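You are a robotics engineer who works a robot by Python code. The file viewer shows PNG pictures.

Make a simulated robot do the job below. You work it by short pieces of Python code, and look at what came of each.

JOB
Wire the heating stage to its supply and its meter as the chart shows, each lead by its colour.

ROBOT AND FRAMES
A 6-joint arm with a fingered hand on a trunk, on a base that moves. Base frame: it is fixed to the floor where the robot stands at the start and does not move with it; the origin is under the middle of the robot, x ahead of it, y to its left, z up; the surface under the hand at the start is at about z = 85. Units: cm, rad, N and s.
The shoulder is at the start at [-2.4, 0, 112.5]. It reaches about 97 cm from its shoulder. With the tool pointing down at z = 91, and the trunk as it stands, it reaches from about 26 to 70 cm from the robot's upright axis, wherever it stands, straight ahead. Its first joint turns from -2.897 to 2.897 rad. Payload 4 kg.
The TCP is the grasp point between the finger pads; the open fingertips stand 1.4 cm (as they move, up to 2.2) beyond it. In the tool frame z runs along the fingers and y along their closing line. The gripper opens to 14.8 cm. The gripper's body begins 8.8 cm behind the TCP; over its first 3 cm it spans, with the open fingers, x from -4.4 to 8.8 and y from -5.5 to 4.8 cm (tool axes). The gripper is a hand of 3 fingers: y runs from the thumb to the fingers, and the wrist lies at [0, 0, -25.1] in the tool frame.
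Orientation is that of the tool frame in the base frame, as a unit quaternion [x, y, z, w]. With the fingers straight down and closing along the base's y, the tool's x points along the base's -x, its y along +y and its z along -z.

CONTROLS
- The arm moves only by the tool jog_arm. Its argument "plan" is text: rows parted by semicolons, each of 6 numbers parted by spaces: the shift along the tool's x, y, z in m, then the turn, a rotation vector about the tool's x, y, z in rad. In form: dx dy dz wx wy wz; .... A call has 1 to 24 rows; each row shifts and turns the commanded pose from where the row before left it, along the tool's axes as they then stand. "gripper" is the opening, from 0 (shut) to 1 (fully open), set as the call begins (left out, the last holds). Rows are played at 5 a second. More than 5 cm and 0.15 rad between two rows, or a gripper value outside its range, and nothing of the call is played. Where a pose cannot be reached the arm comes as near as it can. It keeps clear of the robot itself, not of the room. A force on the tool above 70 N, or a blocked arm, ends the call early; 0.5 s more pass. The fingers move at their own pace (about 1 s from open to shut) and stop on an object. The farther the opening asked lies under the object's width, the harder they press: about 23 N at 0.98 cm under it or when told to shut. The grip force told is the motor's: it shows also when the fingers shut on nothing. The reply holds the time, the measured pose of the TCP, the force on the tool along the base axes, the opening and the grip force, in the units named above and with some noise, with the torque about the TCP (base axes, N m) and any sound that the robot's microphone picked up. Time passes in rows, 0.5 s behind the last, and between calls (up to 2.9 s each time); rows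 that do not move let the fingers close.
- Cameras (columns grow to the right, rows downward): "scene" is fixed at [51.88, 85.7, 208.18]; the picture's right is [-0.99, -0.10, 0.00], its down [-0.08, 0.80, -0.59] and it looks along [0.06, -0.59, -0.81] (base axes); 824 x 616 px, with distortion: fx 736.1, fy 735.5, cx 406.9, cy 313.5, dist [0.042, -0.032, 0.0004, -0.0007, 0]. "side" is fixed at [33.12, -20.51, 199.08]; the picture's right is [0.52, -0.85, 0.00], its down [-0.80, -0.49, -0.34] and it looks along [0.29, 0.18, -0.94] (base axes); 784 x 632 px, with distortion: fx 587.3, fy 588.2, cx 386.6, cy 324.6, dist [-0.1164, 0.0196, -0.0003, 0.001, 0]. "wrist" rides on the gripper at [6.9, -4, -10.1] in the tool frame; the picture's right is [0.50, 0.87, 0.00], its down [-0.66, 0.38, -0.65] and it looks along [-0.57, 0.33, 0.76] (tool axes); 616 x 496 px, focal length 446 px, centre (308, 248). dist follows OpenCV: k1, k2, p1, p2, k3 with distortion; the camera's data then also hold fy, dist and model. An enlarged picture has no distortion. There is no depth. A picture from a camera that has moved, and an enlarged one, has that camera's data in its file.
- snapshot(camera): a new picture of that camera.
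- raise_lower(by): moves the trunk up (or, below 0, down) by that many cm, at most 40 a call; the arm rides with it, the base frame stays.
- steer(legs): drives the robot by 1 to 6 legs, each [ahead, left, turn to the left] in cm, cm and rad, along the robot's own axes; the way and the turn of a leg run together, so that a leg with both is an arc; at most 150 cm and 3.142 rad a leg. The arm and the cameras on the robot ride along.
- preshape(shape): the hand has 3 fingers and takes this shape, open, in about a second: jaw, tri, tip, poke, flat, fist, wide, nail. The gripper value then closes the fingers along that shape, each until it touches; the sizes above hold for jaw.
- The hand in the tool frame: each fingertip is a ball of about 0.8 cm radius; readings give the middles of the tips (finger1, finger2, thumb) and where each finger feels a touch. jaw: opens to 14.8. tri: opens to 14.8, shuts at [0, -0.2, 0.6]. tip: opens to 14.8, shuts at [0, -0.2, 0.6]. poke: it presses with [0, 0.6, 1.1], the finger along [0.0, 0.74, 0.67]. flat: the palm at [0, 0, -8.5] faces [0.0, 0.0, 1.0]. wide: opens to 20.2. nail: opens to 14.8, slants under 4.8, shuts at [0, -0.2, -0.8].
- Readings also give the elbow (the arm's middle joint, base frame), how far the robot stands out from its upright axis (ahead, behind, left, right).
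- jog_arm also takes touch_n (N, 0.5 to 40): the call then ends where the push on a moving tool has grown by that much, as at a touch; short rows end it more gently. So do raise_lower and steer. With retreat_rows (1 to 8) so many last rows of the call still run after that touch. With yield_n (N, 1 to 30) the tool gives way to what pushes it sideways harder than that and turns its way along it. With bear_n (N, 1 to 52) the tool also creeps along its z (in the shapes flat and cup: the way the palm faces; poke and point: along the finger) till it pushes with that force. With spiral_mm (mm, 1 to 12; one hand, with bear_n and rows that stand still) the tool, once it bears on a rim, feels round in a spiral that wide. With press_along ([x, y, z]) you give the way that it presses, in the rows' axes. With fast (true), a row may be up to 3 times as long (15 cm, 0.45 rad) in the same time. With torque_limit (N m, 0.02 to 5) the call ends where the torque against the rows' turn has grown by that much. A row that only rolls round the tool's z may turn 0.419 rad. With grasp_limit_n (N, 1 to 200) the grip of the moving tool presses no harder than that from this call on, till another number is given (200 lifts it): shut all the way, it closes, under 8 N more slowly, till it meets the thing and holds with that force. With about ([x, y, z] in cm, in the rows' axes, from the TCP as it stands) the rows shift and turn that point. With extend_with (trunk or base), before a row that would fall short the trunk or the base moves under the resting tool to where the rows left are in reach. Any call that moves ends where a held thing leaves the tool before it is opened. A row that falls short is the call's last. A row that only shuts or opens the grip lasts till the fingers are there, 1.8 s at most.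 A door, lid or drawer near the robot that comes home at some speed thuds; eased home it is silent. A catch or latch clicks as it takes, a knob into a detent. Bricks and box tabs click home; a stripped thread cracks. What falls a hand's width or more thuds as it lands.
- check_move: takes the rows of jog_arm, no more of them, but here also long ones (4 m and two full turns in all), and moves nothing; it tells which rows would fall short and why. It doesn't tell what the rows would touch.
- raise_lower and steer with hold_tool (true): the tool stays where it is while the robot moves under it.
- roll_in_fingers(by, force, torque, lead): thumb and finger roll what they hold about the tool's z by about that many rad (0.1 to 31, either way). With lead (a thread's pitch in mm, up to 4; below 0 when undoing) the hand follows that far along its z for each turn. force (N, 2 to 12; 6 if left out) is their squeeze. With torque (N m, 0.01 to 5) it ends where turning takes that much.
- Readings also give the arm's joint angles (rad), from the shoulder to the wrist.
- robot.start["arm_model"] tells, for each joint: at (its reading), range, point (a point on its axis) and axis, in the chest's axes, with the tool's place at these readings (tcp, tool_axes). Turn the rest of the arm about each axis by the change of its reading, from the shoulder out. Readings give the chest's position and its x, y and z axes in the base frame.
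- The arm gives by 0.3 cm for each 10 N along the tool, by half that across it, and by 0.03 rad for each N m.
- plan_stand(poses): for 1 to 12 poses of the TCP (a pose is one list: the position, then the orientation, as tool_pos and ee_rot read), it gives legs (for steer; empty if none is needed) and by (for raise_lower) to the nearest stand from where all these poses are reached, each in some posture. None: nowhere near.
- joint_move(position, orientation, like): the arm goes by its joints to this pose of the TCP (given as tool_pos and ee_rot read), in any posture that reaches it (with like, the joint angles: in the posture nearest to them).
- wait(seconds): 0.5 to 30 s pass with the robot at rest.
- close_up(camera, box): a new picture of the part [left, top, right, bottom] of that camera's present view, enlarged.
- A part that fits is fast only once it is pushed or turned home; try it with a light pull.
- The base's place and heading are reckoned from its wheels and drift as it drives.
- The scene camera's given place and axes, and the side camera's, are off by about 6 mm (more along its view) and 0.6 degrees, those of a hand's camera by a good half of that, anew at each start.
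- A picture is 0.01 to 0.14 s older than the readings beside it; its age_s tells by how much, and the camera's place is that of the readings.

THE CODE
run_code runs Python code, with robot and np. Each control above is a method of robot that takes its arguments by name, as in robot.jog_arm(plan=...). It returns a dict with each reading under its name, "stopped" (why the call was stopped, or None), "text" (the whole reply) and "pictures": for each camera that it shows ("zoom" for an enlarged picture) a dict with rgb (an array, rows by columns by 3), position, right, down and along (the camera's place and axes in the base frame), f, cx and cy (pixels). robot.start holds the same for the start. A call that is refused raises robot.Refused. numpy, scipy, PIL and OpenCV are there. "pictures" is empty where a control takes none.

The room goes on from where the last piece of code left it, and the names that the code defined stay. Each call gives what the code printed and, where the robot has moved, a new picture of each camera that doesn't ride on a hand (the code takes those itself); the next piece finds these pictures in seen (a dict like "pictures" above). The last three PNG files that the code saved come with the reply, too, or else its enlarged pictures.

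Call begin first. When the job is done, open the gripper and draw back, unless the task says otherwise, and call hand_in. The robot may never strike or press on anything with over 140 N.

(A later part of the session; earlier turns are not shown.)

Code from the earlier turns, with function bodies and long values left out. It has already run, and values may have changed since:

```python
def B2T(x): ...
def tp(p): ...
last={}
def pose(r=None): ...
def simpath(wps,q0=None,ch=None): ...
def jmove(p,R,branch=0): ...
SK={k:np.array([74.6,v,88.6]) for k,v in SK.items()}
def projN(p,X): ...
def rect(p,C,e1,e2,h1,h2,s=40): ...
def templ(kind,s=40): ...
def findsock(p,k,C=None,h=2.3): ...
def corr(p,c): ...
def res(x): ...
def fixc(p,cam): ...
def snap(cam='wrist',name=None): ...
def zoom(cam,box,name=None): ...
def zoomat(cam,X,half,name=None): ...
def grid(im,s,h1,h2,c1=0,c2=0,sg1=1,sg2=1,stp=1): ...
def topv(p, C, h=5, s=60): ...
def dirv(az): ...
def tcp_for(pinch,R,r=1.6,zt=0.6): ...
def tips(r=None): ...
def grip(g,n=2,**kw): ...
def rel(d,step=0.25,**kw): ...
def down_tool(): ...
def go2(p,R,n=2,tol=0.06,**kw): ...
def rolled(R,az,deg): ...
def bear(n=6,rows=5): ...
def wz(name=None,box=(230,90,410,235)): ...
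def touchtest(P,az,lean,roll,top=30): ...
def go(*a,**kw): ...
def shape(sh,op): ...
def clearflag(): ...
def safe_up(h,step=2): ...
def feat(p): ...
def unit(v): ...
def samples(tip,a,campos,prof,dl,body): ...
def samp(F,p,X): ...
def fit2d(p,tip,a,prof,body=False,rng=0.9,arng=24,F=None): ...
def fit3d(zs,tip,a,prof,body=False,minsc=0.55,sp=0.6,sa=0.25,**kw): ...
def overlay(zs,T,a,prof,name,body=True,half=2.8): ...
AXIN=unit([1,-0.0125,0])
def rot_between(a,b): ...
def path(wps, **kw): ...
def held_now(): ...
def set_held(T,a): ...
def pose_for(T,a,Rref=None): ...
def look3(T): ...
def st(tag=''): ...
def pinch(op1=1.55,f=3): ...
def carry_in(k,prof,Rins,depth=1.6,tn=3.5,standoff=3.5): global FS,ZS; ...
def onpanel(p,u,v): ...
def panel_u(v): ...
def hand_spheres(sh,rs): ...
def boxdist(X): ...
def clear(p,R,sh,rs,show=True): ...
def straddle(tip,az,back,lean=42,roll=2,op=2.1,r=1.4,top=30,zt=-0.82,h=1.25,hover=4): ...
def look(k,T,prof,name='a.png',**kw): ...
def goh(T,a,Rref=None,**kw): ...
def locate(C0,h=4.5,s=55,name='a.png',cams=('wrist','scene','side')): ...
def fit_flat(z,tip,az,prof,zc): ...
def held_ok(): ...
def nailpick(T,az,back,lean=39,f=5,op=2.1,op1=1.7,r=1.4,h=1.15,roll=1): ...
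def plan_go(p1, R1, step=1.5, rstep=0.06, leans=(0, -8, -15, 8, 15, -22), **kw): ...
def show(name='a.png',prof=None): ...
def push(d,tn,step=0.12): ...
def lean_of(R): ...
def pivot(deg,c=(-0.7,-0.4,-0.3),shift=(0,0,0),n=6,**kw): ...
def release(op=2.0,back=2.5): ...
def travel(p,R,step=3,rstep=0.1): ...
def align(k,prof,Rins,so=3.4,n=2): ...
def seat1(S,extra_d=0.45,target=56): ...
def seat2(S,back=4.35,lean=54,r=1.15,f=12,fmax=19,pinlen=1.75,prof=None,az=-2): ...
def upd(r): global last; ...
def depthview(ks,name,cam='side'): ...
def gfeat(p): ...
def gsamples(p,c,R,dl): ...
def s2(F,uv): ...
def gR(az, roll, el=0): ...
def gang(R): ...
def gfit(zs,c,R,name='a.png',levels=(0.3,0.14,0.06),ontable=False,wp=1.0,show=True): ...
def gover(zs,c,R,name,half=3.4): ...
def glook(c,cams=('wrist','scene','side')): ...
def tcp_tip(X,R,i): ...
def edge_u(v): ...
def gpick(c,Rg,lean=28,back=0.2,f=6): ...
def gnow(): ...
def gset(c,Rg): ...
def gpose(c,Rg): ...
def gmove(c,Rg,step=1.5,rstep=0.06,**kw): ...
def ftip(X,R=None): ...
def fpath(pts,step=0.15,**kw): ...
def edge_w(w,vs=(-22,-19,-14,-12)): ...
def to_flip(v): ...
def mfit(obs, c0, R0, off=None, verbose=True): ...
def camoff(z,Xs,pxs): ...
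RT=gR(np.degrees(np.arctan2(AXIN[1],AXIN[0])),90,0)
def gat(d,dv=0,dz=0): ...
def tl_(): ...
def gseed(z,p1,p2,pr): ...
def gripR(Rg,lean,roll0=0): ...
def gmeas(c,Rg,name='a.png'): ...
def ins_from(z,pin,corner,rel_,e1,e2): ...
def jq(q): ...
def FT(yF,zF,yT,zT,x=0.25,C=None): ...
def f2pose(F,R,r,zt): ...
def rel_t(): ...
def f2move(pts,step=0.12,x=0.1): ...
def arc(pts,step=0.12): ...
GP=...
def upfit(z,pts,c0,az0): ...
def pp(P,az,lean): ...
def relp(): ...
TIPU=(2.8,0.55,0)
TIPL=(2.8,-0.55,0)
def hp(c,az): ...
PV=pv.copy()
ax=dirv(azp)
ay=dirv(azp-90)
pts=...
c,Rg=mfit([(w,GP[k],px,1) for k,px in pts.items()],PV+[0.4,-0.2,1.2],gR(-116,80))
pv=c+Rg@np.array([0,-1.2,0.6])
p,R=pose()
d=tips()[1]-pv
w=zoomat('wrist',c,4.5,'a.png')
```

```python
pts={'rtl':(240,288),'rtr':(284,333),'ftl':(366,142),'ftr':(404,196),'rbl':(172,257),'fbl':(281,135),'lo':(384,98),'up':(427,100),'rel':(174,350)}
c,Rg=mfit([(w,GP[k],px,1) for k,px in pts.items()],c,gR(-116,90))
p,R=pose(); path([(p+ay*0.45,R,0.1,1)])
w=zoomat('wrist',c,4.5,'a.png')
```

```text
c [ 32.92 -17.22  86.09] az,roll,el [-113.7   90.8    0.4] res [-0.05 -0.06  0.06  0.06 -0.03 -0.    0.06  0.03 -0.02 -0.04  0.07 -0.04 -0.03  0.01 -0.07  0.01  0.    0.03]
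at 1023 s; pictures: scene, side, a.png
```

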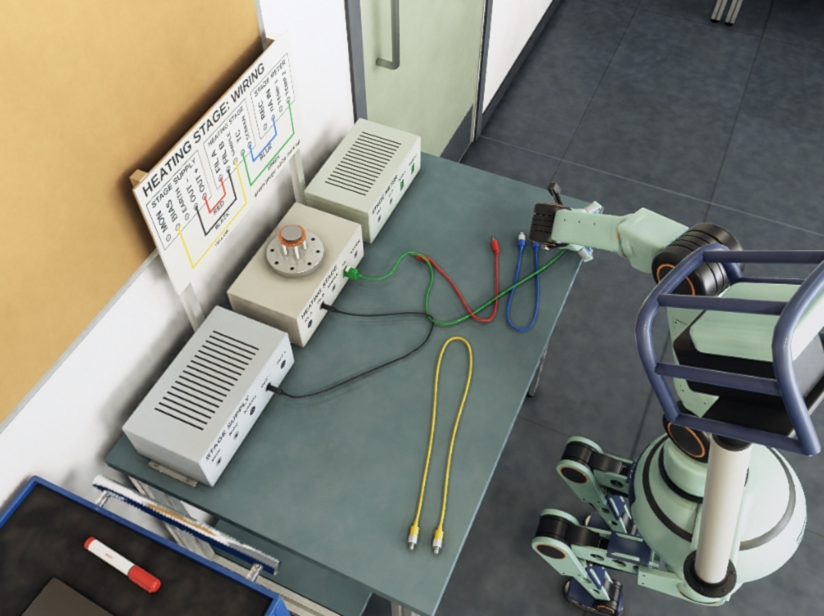

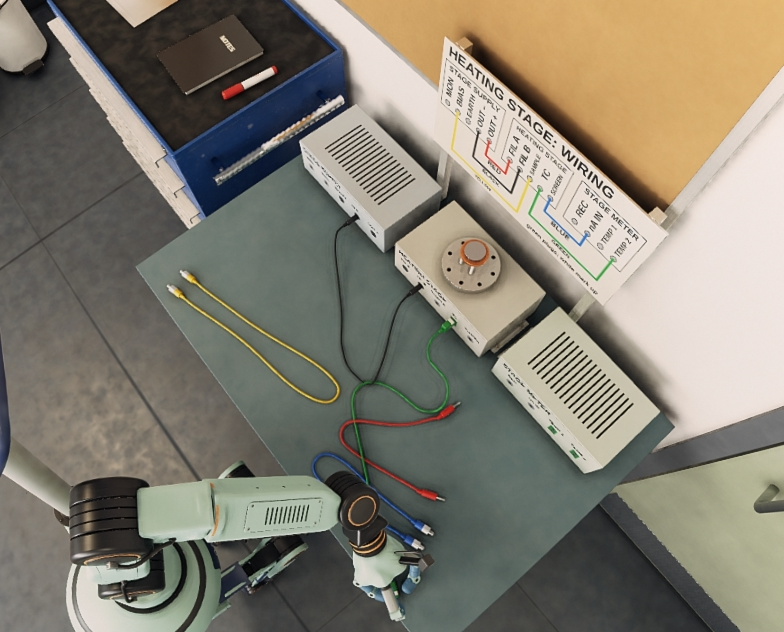

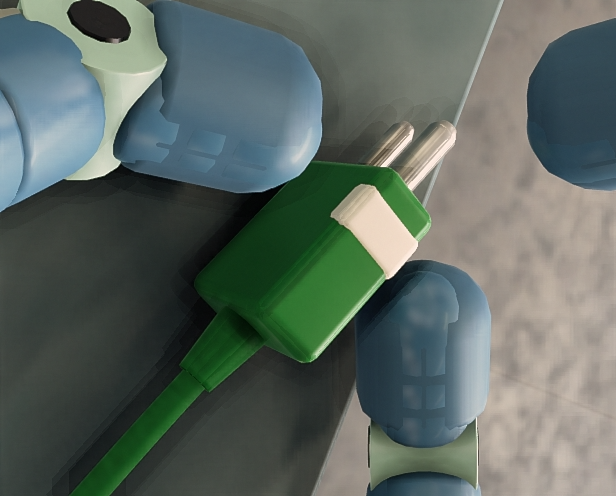

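```python
pts={'rtl':(264,313),'rtr':(309,360),'ftl':(391,168),'ftr':(429,222),'rbl':(197,282),'lo':(410,126),'up':(453,126),'rel':(196,378)}
GC,GRg=upfit(w,pts,c,-114); AZ=gang(GRg)[0]
p,R=pose(); path([(p+[0,0,2],R,0.4,1),(p+[0,0,9],R,1.5,1)])
P=GC+GRg@np.array([-0.6,0.65,0])
pt,Rt=pp(P,AZ,68)
print(simpath([(pt+[0,0,10],Rt),(pt,Rt)])[0]); clear(pt,Rt,'tip',2.3)
go(pt+[0,0,10],Rt,step=1.5,rstep=0.06,quiet=True)
shape('tip',7)
go(pt+[0,0,4.5],Rt,step=1.5,quiet=True)
w=zoomat('wrist',GC,4.5,'a.png'); print(last['joint angles'])
```

```text
[  32.88  -17.18 -113.93] [-0.05 -0.07  0.06  0.05 -0.01 -0.01  0.08  0.03 -0.03 -0.02 -0.03  0.01 -0.06  0.02  0.03 -0.  ]
True
clear box 26.44 body table 0.26 f20
grip 7.06 0.0 [[3.7, 2.13, 0.58], [-3.67, 2.09, 0.62], [-0.02, -4.23, 0.59]] F [-0.1   0.09  0.05] []
[0.297, 0.127, 0.0, 1.908, 2.002, -1.384, 0.155]
at 1032 s; pictures: scene, side, a.png
```

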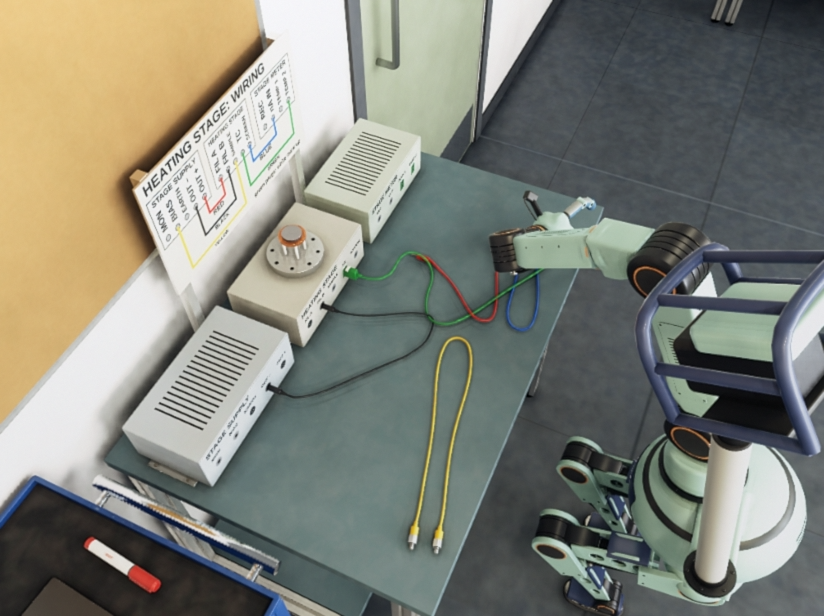

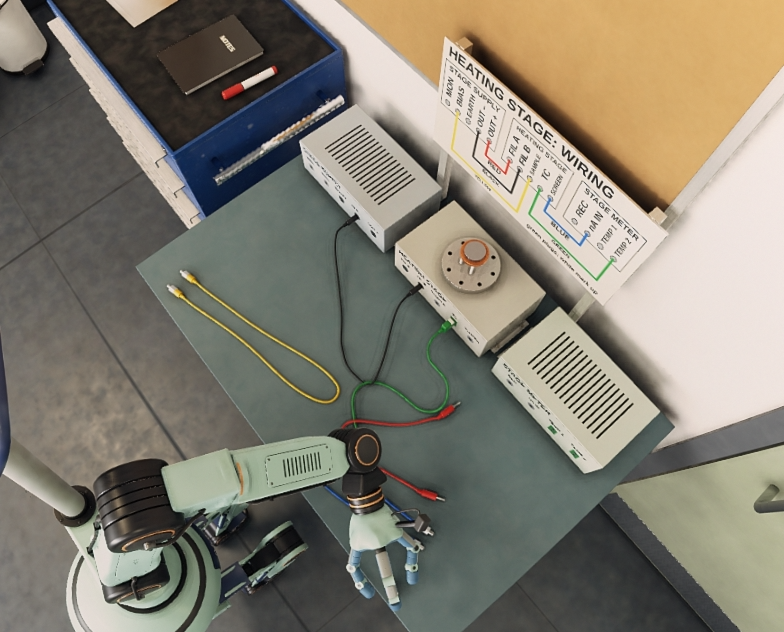

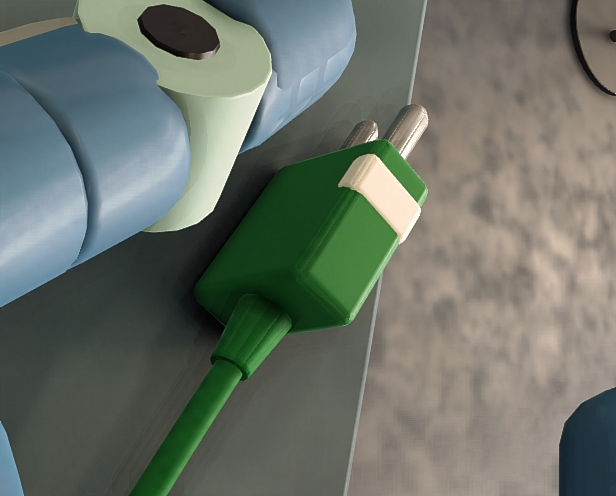

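```python
pts={'rtl':(300,272),'rtr':(347,322),'ftl':(385,141),'ftr':(427,193),'rbl':(196,293),'fbl':(280,168),'lo':(372,124),'up':(420,109),'rel':(229,369)}
GC,GRg=upfit(w,pts,GC,-114); AZ=gang(GRg)[0]
P=GC+GRg@np.array([-0.6,0.65,0]); pt,Rt=pp(P,AZ,68)
grip(2.9/14.8,6,grasp_limit_n=200)
go2(pt+[0,0,2.5],Rt,step=1.0); print(relp())
go2(pt,Rt,step=0.3,touch_n=3); print(relp(),tl_())
w=zoomat('wrist',GC,4.5,'a.png')
```

```text
[  32.79  -17.34 -113.86] [-0.05 -0.02  0.06  0.05 -0.03 -0.04  0.03 -0.01 -0.04 -0.02  0.03 -0.01 -0.03  0.03 -0.04  0.05  0.04 -0.02]
grip 2.8 0.1 [[1.83, 1.06, 0.63], [-1.91, 1.12, 0.58], [0.01, -2.2, 0.62]] F [ 0.16 -0.05  0.05] []
go2 err [ 0.04  0.03 -0.03] ang 0.006 F [-0.57 -0.51 -0.5 ] []
[array([ 0.41,  5.68, -0.02]), array([-0.83,  2.72,  1.9 ]), array([-0.78,  2.71, -1.94])]
go2 err [ 0.   -0.11 -0.14] ang 0.007 F [-0.16  0.16 -0.3 ] []
[array([ 0.55,  3.07, -0.04]), array([-0.68,  0.1 ,  1.88]), array([-0.64,  0.1 , -1.96])] []
at 1039 s; pictures: scene, side, a.png
```

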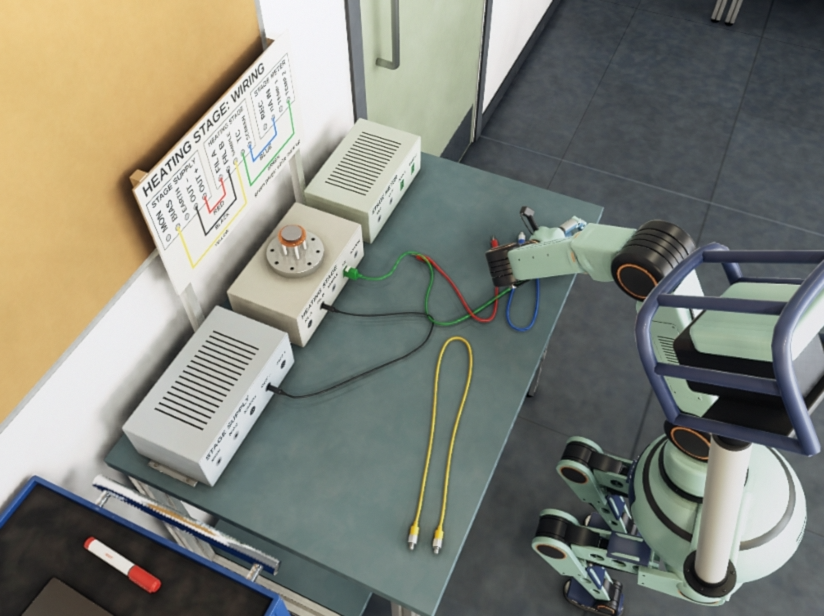

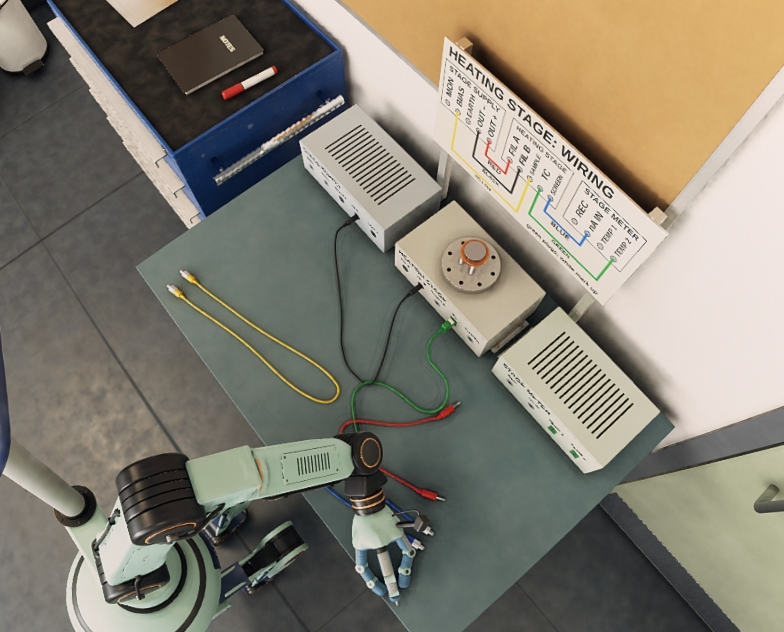

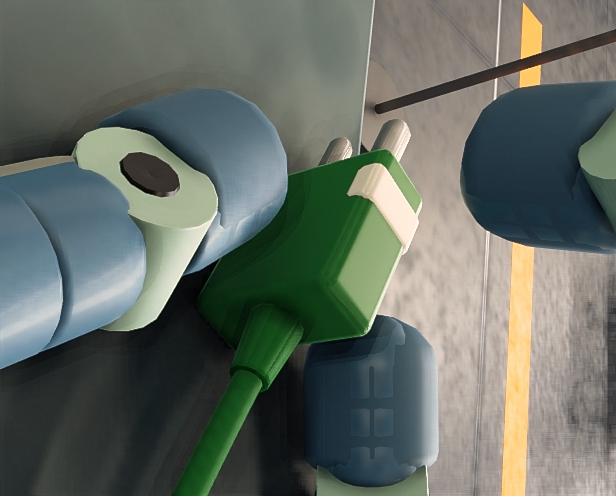

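```python
for op in (2.0,1.2,0.6):
    grip(op/14.8,4); print(relp())
gset(GC,GRg)
w=zoomat('wrist',GC,4.5,'a.png')
```

```text
grip 2.0 0.2 [[1.43, 0.91, 0.63], [-1.39, 0.91, 0.66], [-0.01, -1.84, 0.61]] F [-0.09  0.03 -0.06] []
[array([0.39, 2.67, 0.05]), array([-0.49,  0.39,  1.46]), array([-0.6 ,  0.25, -1.62])]
grip 1.49 6.6 [[0.75, 0.42, 0.33], [-1.08, 0.71, 0.39], [-0.01, -1.47, 0.46]] F [-0.07 -0.01 -0.19] ['touch: [[0.04, 0.15, 0.52], [-0.76, 0.23, 0.44], [-0.25, -0.97, 0.51]]']
[array([-0.2 ,  2.01, -0.03]), array([-0.68,  0.64,  1.13]), array([-0.67,  0.47, -1.29])]
grip 1.52 14.8 [[0.56, 0.25, 0.24], [-1.12, 0.59, 0.36], [0.02, -1.34, 0.49]] F [0.06 0.16 0.15] ['touch: [[0.07, -0.04, 0.41], [-0.87, 0.25, 0.39], [-0.32, -0.88, 0.61]]']
[array([-0.37,  1.81, -0.09]), array([-0.74,  0.57,  1.04]), array([-0.6 ,  0.55, -1.2 ])]
at 1043 s; pictures: scene, side, a.png
```

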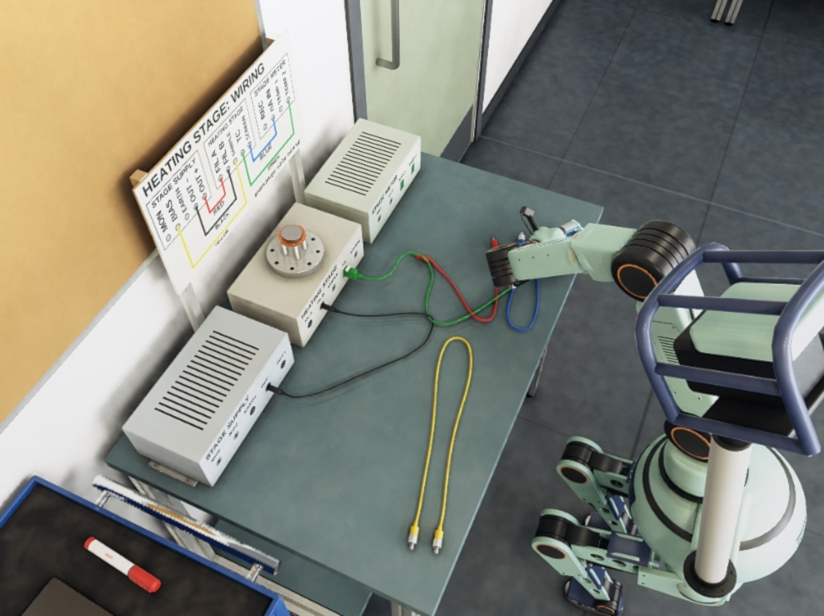

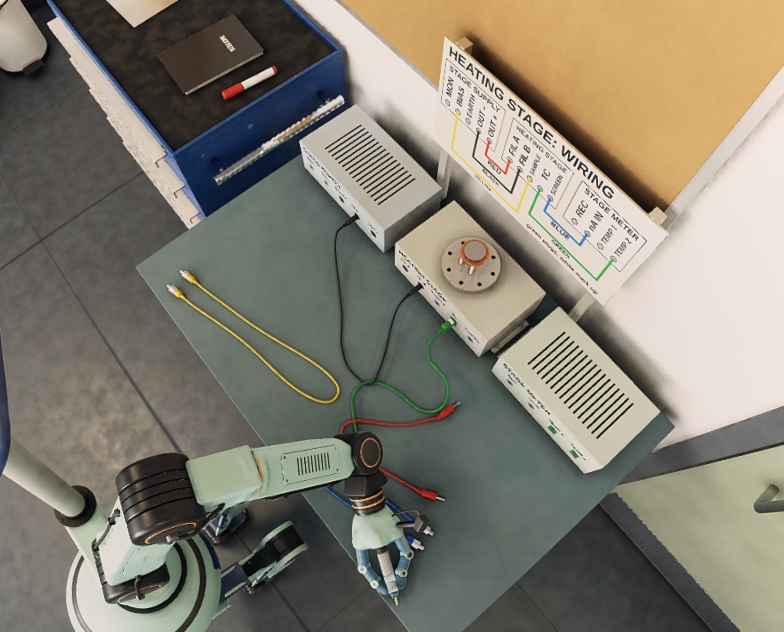

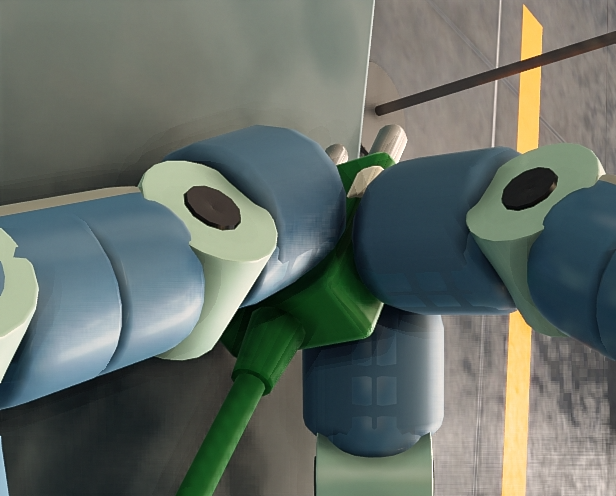

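```python
S=SK['T2'].copy()
P0=GC+GRg@np.array([-0.6,0.65,0])
Pend=S-AXIN*5.3; Pend[2]=89.6
for L in (68,74,80):
    wps=[pp(P0+[0,0,3.5],AZ,68),pp([42,-17,92],-90,L),pp([52,-19,92],-55,L),pp([60,-20.5,91.5],-22,L),pp([65,-20.9,90.5],-3,(L+68)/2),pp(Pend,-0.6,68)]
    ok,qs=simpath(wps); print(L,ok,np.abs(np.diff(qs,axis=0)).max(),qs[-1],qs.min(0),qs.max(0))
    for w_ in wps: clear(w_[0],w_[1],'tip',1.4)
```

```text
68 True 0.1384898228368139 [ 0.72  0.55  0.    1.32 -1.44 -0.71  2.34] [ 0.26  0.06  0.    1.32 -1.44 -1.37  0.07] [ 0.76  0.55  0.    1.99  2.   -0.3   2.34]
clear box 26.98 body table 4.18 f20
clear box 23.78 cam table 5.83 f20
clear box 20.12 th0 table 5.83 f20
clear box 12.70 f10 table 5.33 f20
clear box 7.64 f10 table 4.33 f20
clear box 3.60 f10 table 3.43 f20
74 True 0.09276632011569055 [ 0.72  0.55  0.    1.32 -1.44 -0.71  2.34] [ 0.24  0.09  0.    1.32 -1.44 -1.37  0.17] [ 0.76  0.55  0.    2.04  2.   -0.48  2.34]
clear box 26.98 body table 4.18 f20
clear box 23.59 cam table 5.65 f20
clear box 20.10 th0 table 5.65 f20
clear box 12.89 f10 table 5.15 f20
clear box 7.74 f10 table 4.24 f20
clear box 3.60 f10 table 3.43 f20
80 True 0.08141684649814307 [ 0.72  0.55  0.    1.32 -1.44 -0.71  2.34] [ 0.22  0.13  0.    1.32 -1.44 -1.37  0.17] [ 0.76  0.55  0.    2.08  2.   -0.66  2.34]
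clear box 26.98 body table 4.18 f20
clear box 23.42 cam table 4.85 body
clear box 20.06 th0 table 4.85 body
clear box 12.98 th0 table 4.35 body
clear box 7.84 f10 table 4.15 f20
clear box 3.60 f10 table 3.43 f20
at 1043 s; pictures: none, as the robot has not moved
```

```python
L=74
wps=[pp(P0+[0,0,3.5],AZ,68),pp([42,-17,93],-90,L),pp([52,-19,93],-55,L),pp([60,-20.5,92],-22,L),pp([65,-20.9,90.5],-3,71),pp(Pend,-0.6,68)]
path([(wps[0][0],wps[0][1],0.7,0.06),(wps[1][0],wps[1][1],1.5,0.07)]); print(tl_(),B2T(last['force'])); held_ok()
path([(w_[0],w_[1],1.5,0.065) for w_ in wps[2:4]]); print(tl_(),B2T(last['force'])); held_ok()
path([(w_[0],w_[1],1.0,0.05) for w_ in wps[4:]]); print(tl_(),B2T(last['force'])); held_ok()
c,Rg=gnow(); print(c,gang(Rg))
zs=[zoomat('wrist',c+[2,0,0],4.5,'a.png'),zoomat('scene',S-[2,0,0],8,'b.png'),zoomat('side',S-[2,0,0],8,'c.png')]
```

```text
['touch: [[0.06, 0.04, 0.39], [-0.83, 0.17, 0.42], [-0.36, -0.87, 0.48]]'] [-0.1   0.28 -0.6 ]
['touch: [[0.12, -0.02, 0.41], [-0.82, 0.25, 0.48], [-0.25, -0.86, 0.51]]'] [-0.1   0.28  0.  ]
['touch: [[0.08, -0.03, 0.42], [-0.84, 0.2, 0.41], [-0.24, -0.96, 0.45]]'] [-0.7  -0.44  0.5 ]
[ 69.68 -20.87  89.16] (np.float64(-0.8831531072891302), np.float64(90.1056283874737), np.float64(-0.1584514179578486))
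at 1053 s; pictures: scene, side, a.png, b.png, c.png
```

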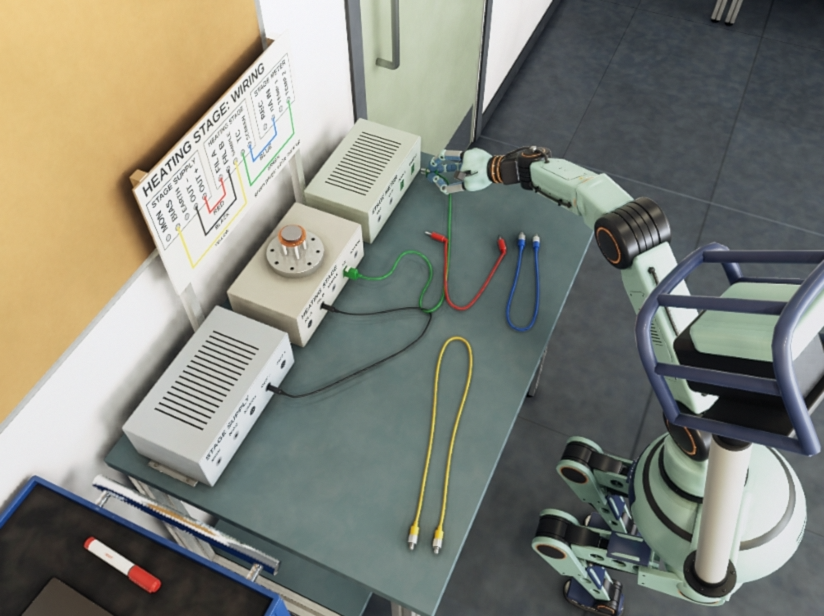

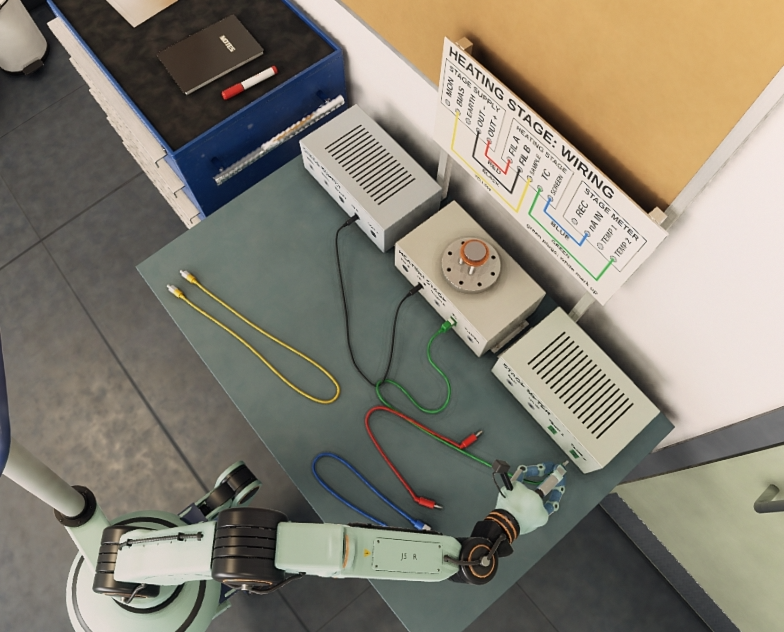

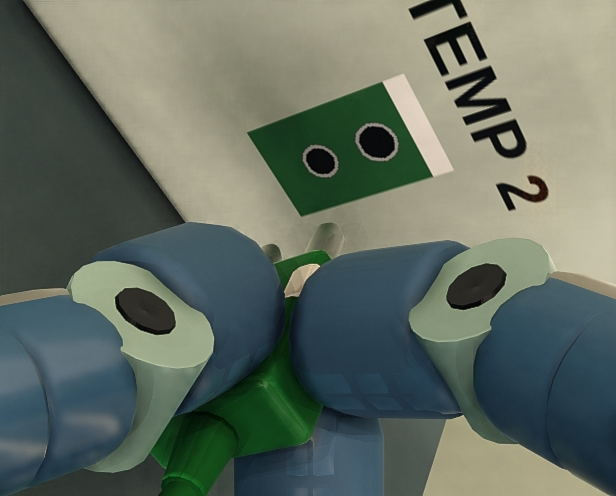

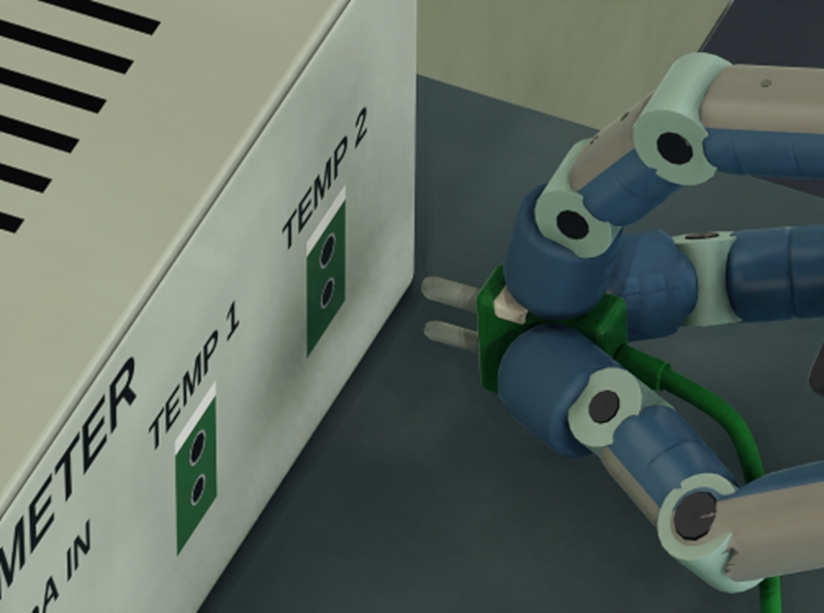

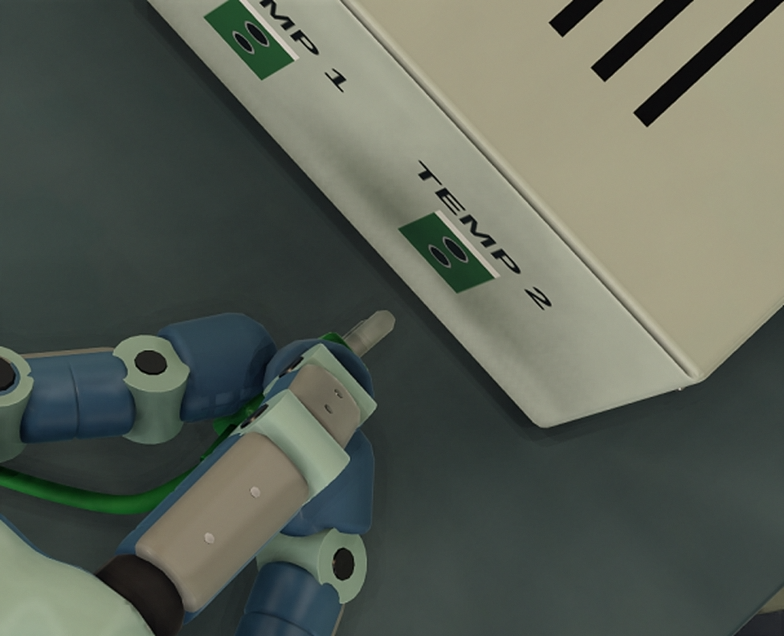

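```python
H=[S+[0,0,0.55],S-[0,0,0.55]]
off={id(zs[0]):camoff(zs[0],H,[(377,141),(320,160)]),id(zs[1]):camoff(zs[1],H,[(328,249),(328,292)]),id(zs[2]):camoff(zs[2],H,[(455,249),(440,256)])}
print(off.values())
obs=[(zs[0],TIPU,(331,227),1),(zs[0],TIPL,(270,247),1),(zs[0],GP['rtl'],(268,382),0.7),(zs[0],GP['rtr'],(307,441),0.7),(zs[0],GP['ftl'],(320,251),0.7),(zs[0],GP['rel'],(184,489),0.5),
(zs[1],TIPU,(421,286),1),(zs[1],TIPL,(424,330),1),(zs[1],GP['rel'],(664,377),0.7),(zs[2],TIPU,(392,315),1)]
c1,R1=mfit(obs,c,Rg,off); print(c1-c)
```

```text
dict_values([array([ 0.  , -0.02,  0.03]), array([-0.05, -0.08,  0.04]), array([-0.06,  0.06,  0.  ])])
c [ 69.56 -20.96  88.75] az,roll,el [-2.1 88.  -3.8] res [-0.03  0.02 -0.01 -0.02 -0.03 -0.01  0.    0.02  0.01 -0.02 -0.   -0.    0.02 -0.02 -0.01 -0.02 -0.01 -0.03 -0.   -0.01]
[-0.12 -0.09 -0.4 ]
at 1053 s; pictures: none, as the robot has not moved
```

```python
gset(c1,R1)
pt,Rt=gpose(gat(-0.55),RT); print(lean_of(Rt)); clear(pt,Rt,'tip',1.4)
go2(pt,Rt,step=0.4,rstep=0.02)
c,Rg=gnow(); print(c,gang(Rg),tl_())
zs=[zoomat('wrist',c+[2.3,0,0],3.0,'a.png'),zoomat('scene',S-[1.5,0,0],8,'b.png'),zoomat('side',S-[1.5,0,0],8,'c.png')]
```

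```text
71.99884123563314
clear box 2.23 f10 table 3.35 th0
go2 err [ 0.05  0.05 -0.02] ang 0.010 F [ 0.47 -0.16  0.4 ] ['touch: [[0.09, 0.01, 0.41], [-0.82, 0.19, 0.38], [-0.2, -0.93, 0.52]]']
[ 71.04 -20.86  88.84] (np.float64(-0.3705657434675328), np.float64(89.55408096205029), np.float64(0.0810080027429425)) ['touch: [[0.09, 0.01, 0.41], [-0.82, 0.19, 0.38], [-0.2, -0.93, 0.52]]']
at 1057 s; pictures: scene, side, a.png, b.png, c.png
```

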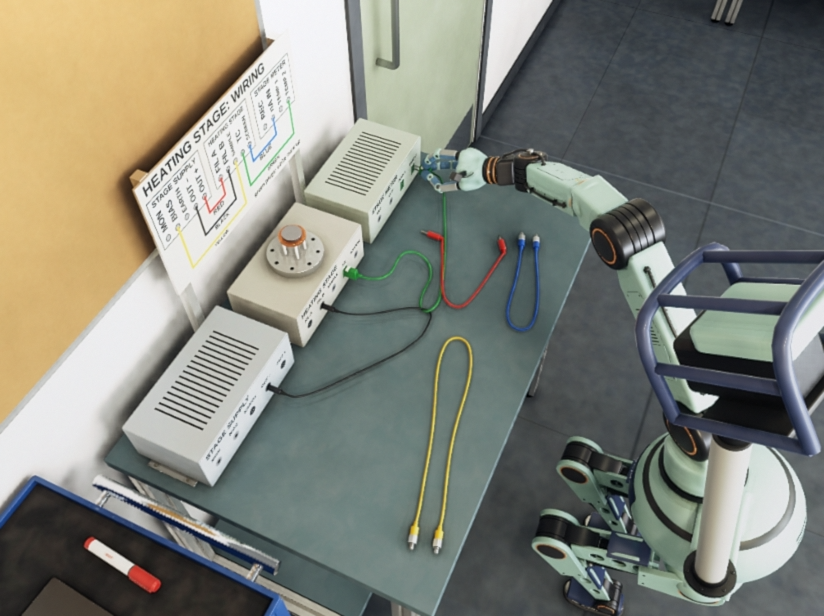

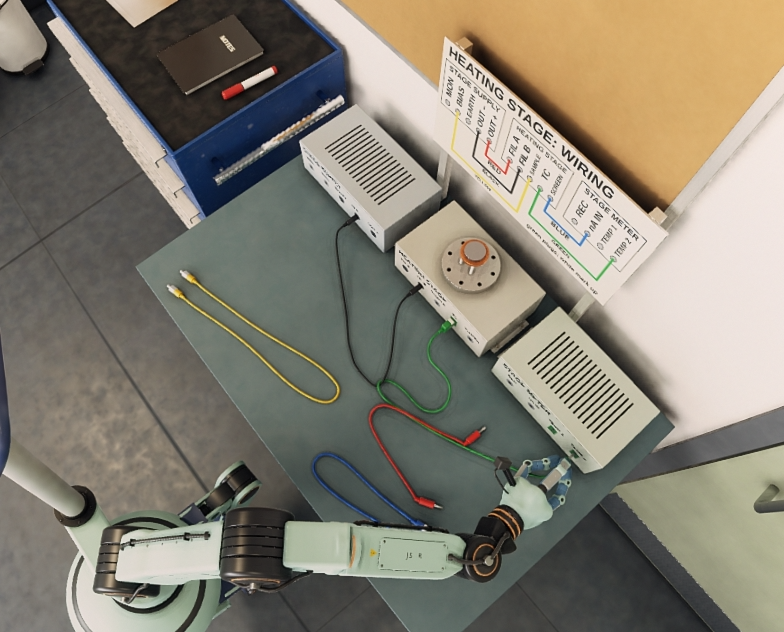

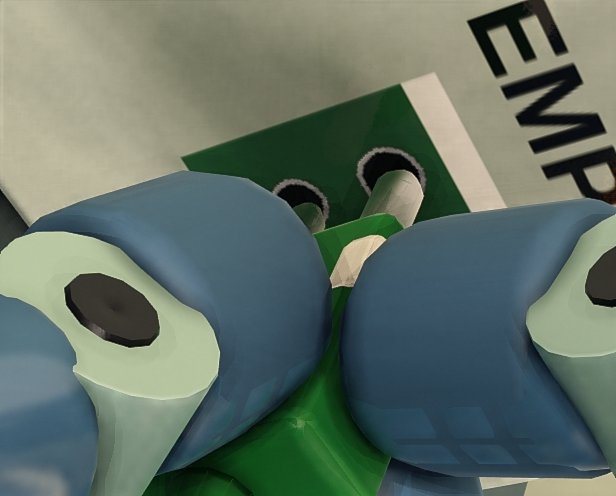

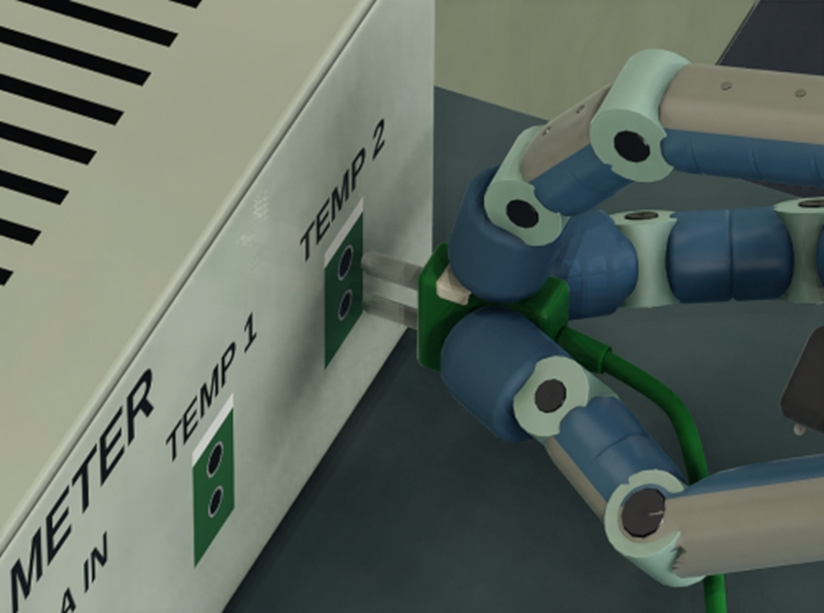

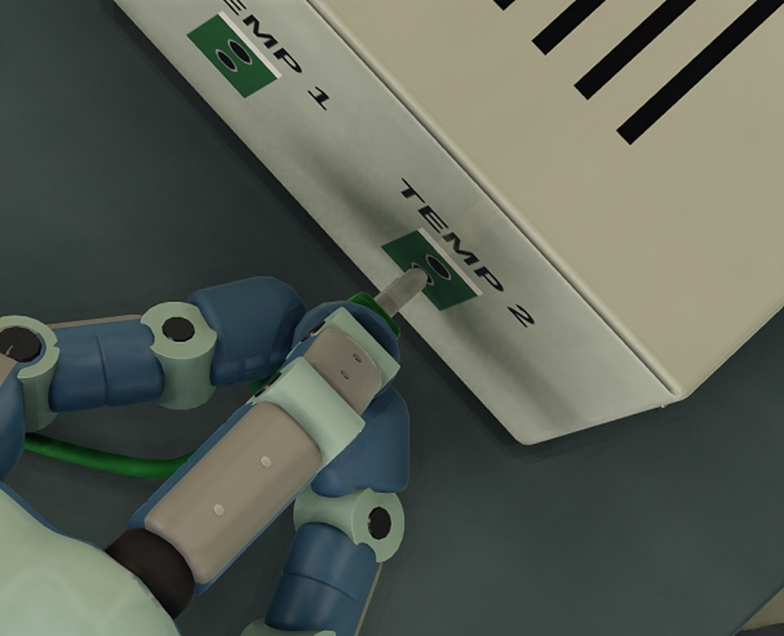

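```python
off={id(zs[0]):camoff(zs[0],H,[(392,175),(301,203)]),id(zs[1]):camoff(zs[1],H,[(346,262),(345,304)]),id(zs[2]):camoff(zs[2],H,[(438,266),(423,273)])}
obs=[(zs[0],TIPU,(404,178),1),(zs[0],TIPL,(310,208),1),(zs[0],GP['rtl'],(298,424),0.7),(zs[0],GP['ftl'],(387,216),0.7),
(zs[1],TIPU,(363,260),1),(zs[1],TIPL,(364,304),1),(zs[1],GP['rel'],(606,360),0.7),(zs[2],TIPU,(424,272),1)]
c1,R1=mfit(obs,c,Rg,off); print(c1-c)
for T_,h in zip((TIPU,TIPL),H): print(c1+R1@np.array(T_)-h)
```

```text
c [ 71.1  -20.79  89.18] az,roll,el [-0.5 89.7  0.6] res [-0.01  0.03 -0.01 -0.    0.   -0.01  0.01 -0.01  0.01  0.01 -0.03 -0.03  0.01 -0.   -0.02 -0.  ]
[0.06 0.08 0.34]
[-0.45  0.16  0.35]
[-0.44  0.17  0.35]
at 1057 s; pictures: none, as the robot has not moved
```

```python
gset(c1,R1)
pt,Rt=gpose(gat(-0.4),RT)
go2(pt,Rt,step=0.2,rstep=0.02)
c,Rg=gnow(); print(c,gang(Rg),tl_())
zs=[zoomat('wrist',c+[2.3,0,0],3.0,'a.png'),zoomat('scene',S-[1.5,0,0],8,'b.png'),zoomat('side',S-[1.5,0,0],8,'c.png')]
```

```text
go2 err [-0.13 -0.15  0.12] ang 0.005 F [-0.28 -0.1  -0.3 ] ['touch: [[0.15, 0.02, 0.41], [-0.8, 0.22, 0.47], [-0.22, -0.83, 0.42]]']
[ 71.02 -21.08  88.98] (np.float64(-0.5970818798341302), np.float64(89.98885752962563), np.float64(0.24186976701007395)) ['touch: [[0.15, 0.02, 0.41], [-0.8, 0.22, 0.47], [-0.22, -0.83, 0.42]]']
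at 1060 s; pictures: scene, side, a.png, b.png, c.png
```

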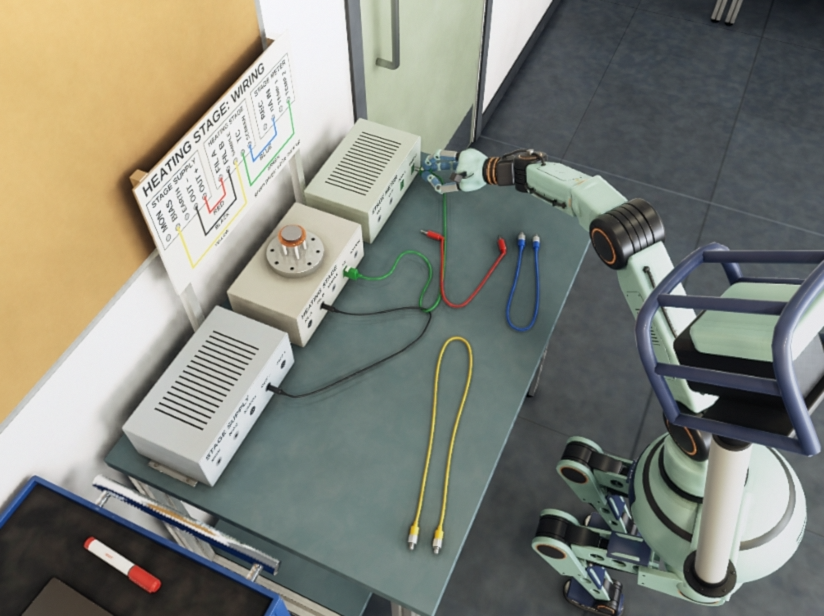

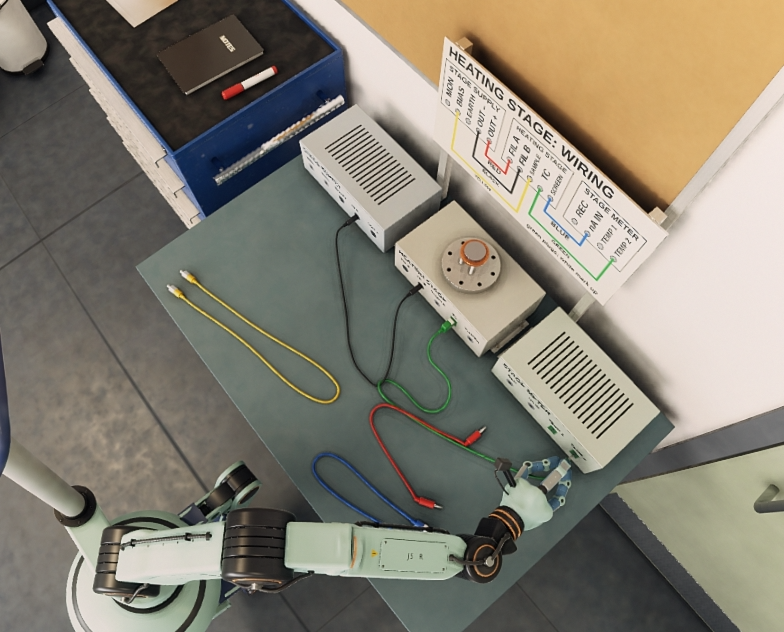

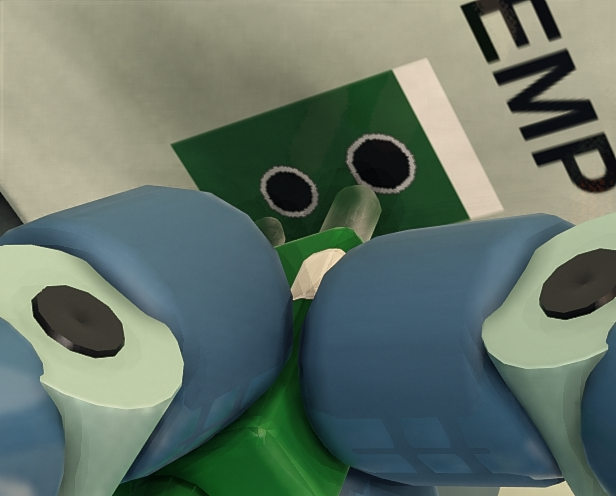

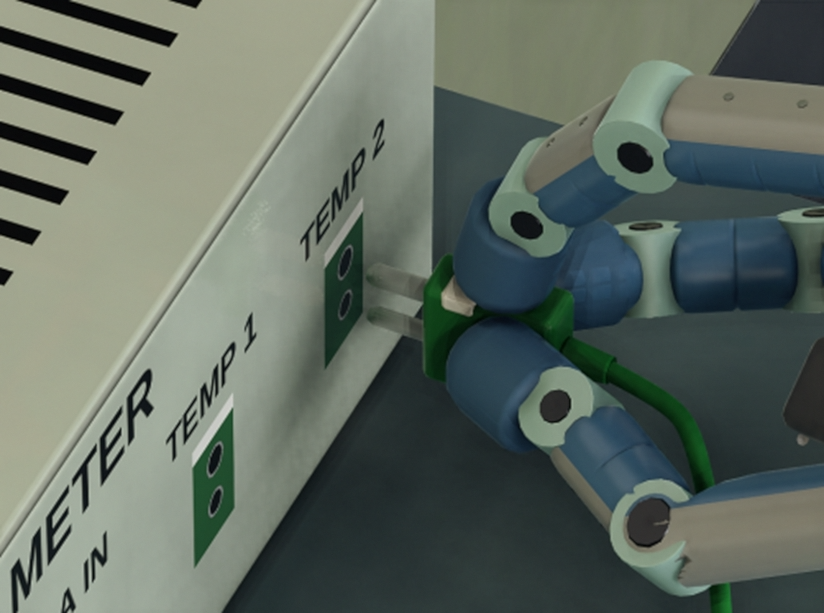

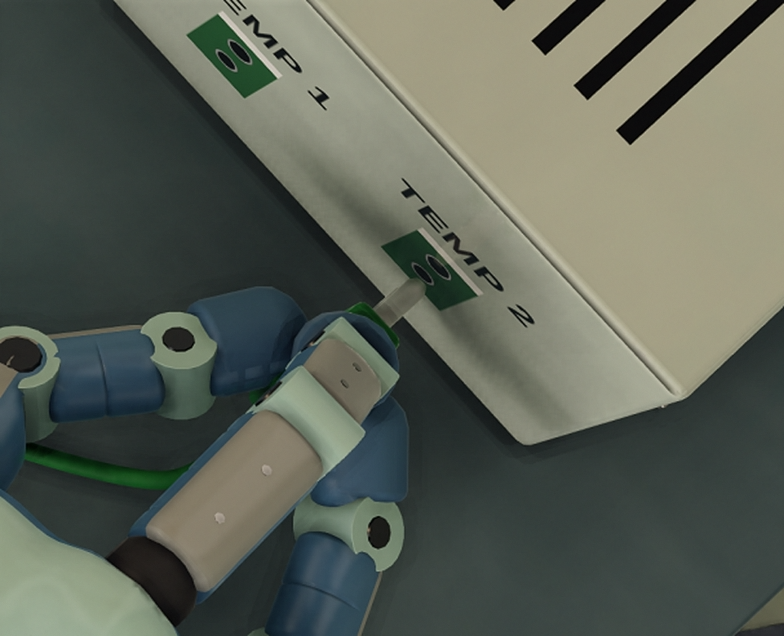

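```python
off={id(zs[0]):camoff(zs[0],H,[(380,163),(289,191)]),id(zs[1]):camoff(zs[1],H,[(346,262),(345,304)]),id(zs[2]):camoff(zs[2],H,[(438,266),(423,273)])}
obs=[(zs[0],TIPU,(362,192),1),(zs[0],TIPL,(270,223),1),(zs[0],GP['rtl'],(257,433),0.7),(zs[0],GP['ftl'],(347,229),0.7),
(zs[1],TIPU,(368,271),1),(zs[1],TIPL,(369,315),1),(zs[1],GP['rel'],(611,371),0.7),(zs[2],TIPU,(423,283),1)]
c1,R1=mfit(obs,c,Rg,off); print(c1-c)
e=np.mean([c1+R1@np.array(T_)-h for T_,h in zip((TIPU,TIPL),H)],0); print(e)
```

```text
c [ 71.07 -20.95  88.76] az,roll,el [-0.8 89.8  0.3] res [-0.    0.04 -0.01 -0.01  0.   -0.01  0.   -0.    0.01  0.01 -0.02 -0.03 -0.   -0.01 -0.02 -0.02]
[ 0.05  0.13 -0.22]
[-0.48 -0.02 -0.09]
at 1060 s; pictures: none, as the robot has not moved
```

```python
gset(c1,R1)
p,R=pose(); r=path([(p+[0.15,0.02,0.09],R,0.1,1),(p+AXIN*1.3+[0,0.02,0.09],R,0.12,1)],touch_n=4)
c,Rg=gnow(); print(r['stopped'],B2T(r['force']),'depth',(c-S)@AXIN+2.8,c-S,tl_())
zs=[zoomat('wrist',c+[2.3,0,0],3.0,'a.png'),zoomat('scene',S-[1.5,0,0],8,'b.png')]
```

```text
stopped in row 12: the force on the tool changed by as much as was asked; the commanded pose now lies on the row's line, as far along as the tool got [-0.79  0.16  0.4 ] depth 0.5246866155733523 [-2.27  0.26 -0.16] ['touch: [[0.04, -0.01, 0.42], [-0.79, 0.14, 0.42], [-0.18, -0.93, 0.42]]']
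at 1063 s; pictures: scene, side, a.png, b.png
```

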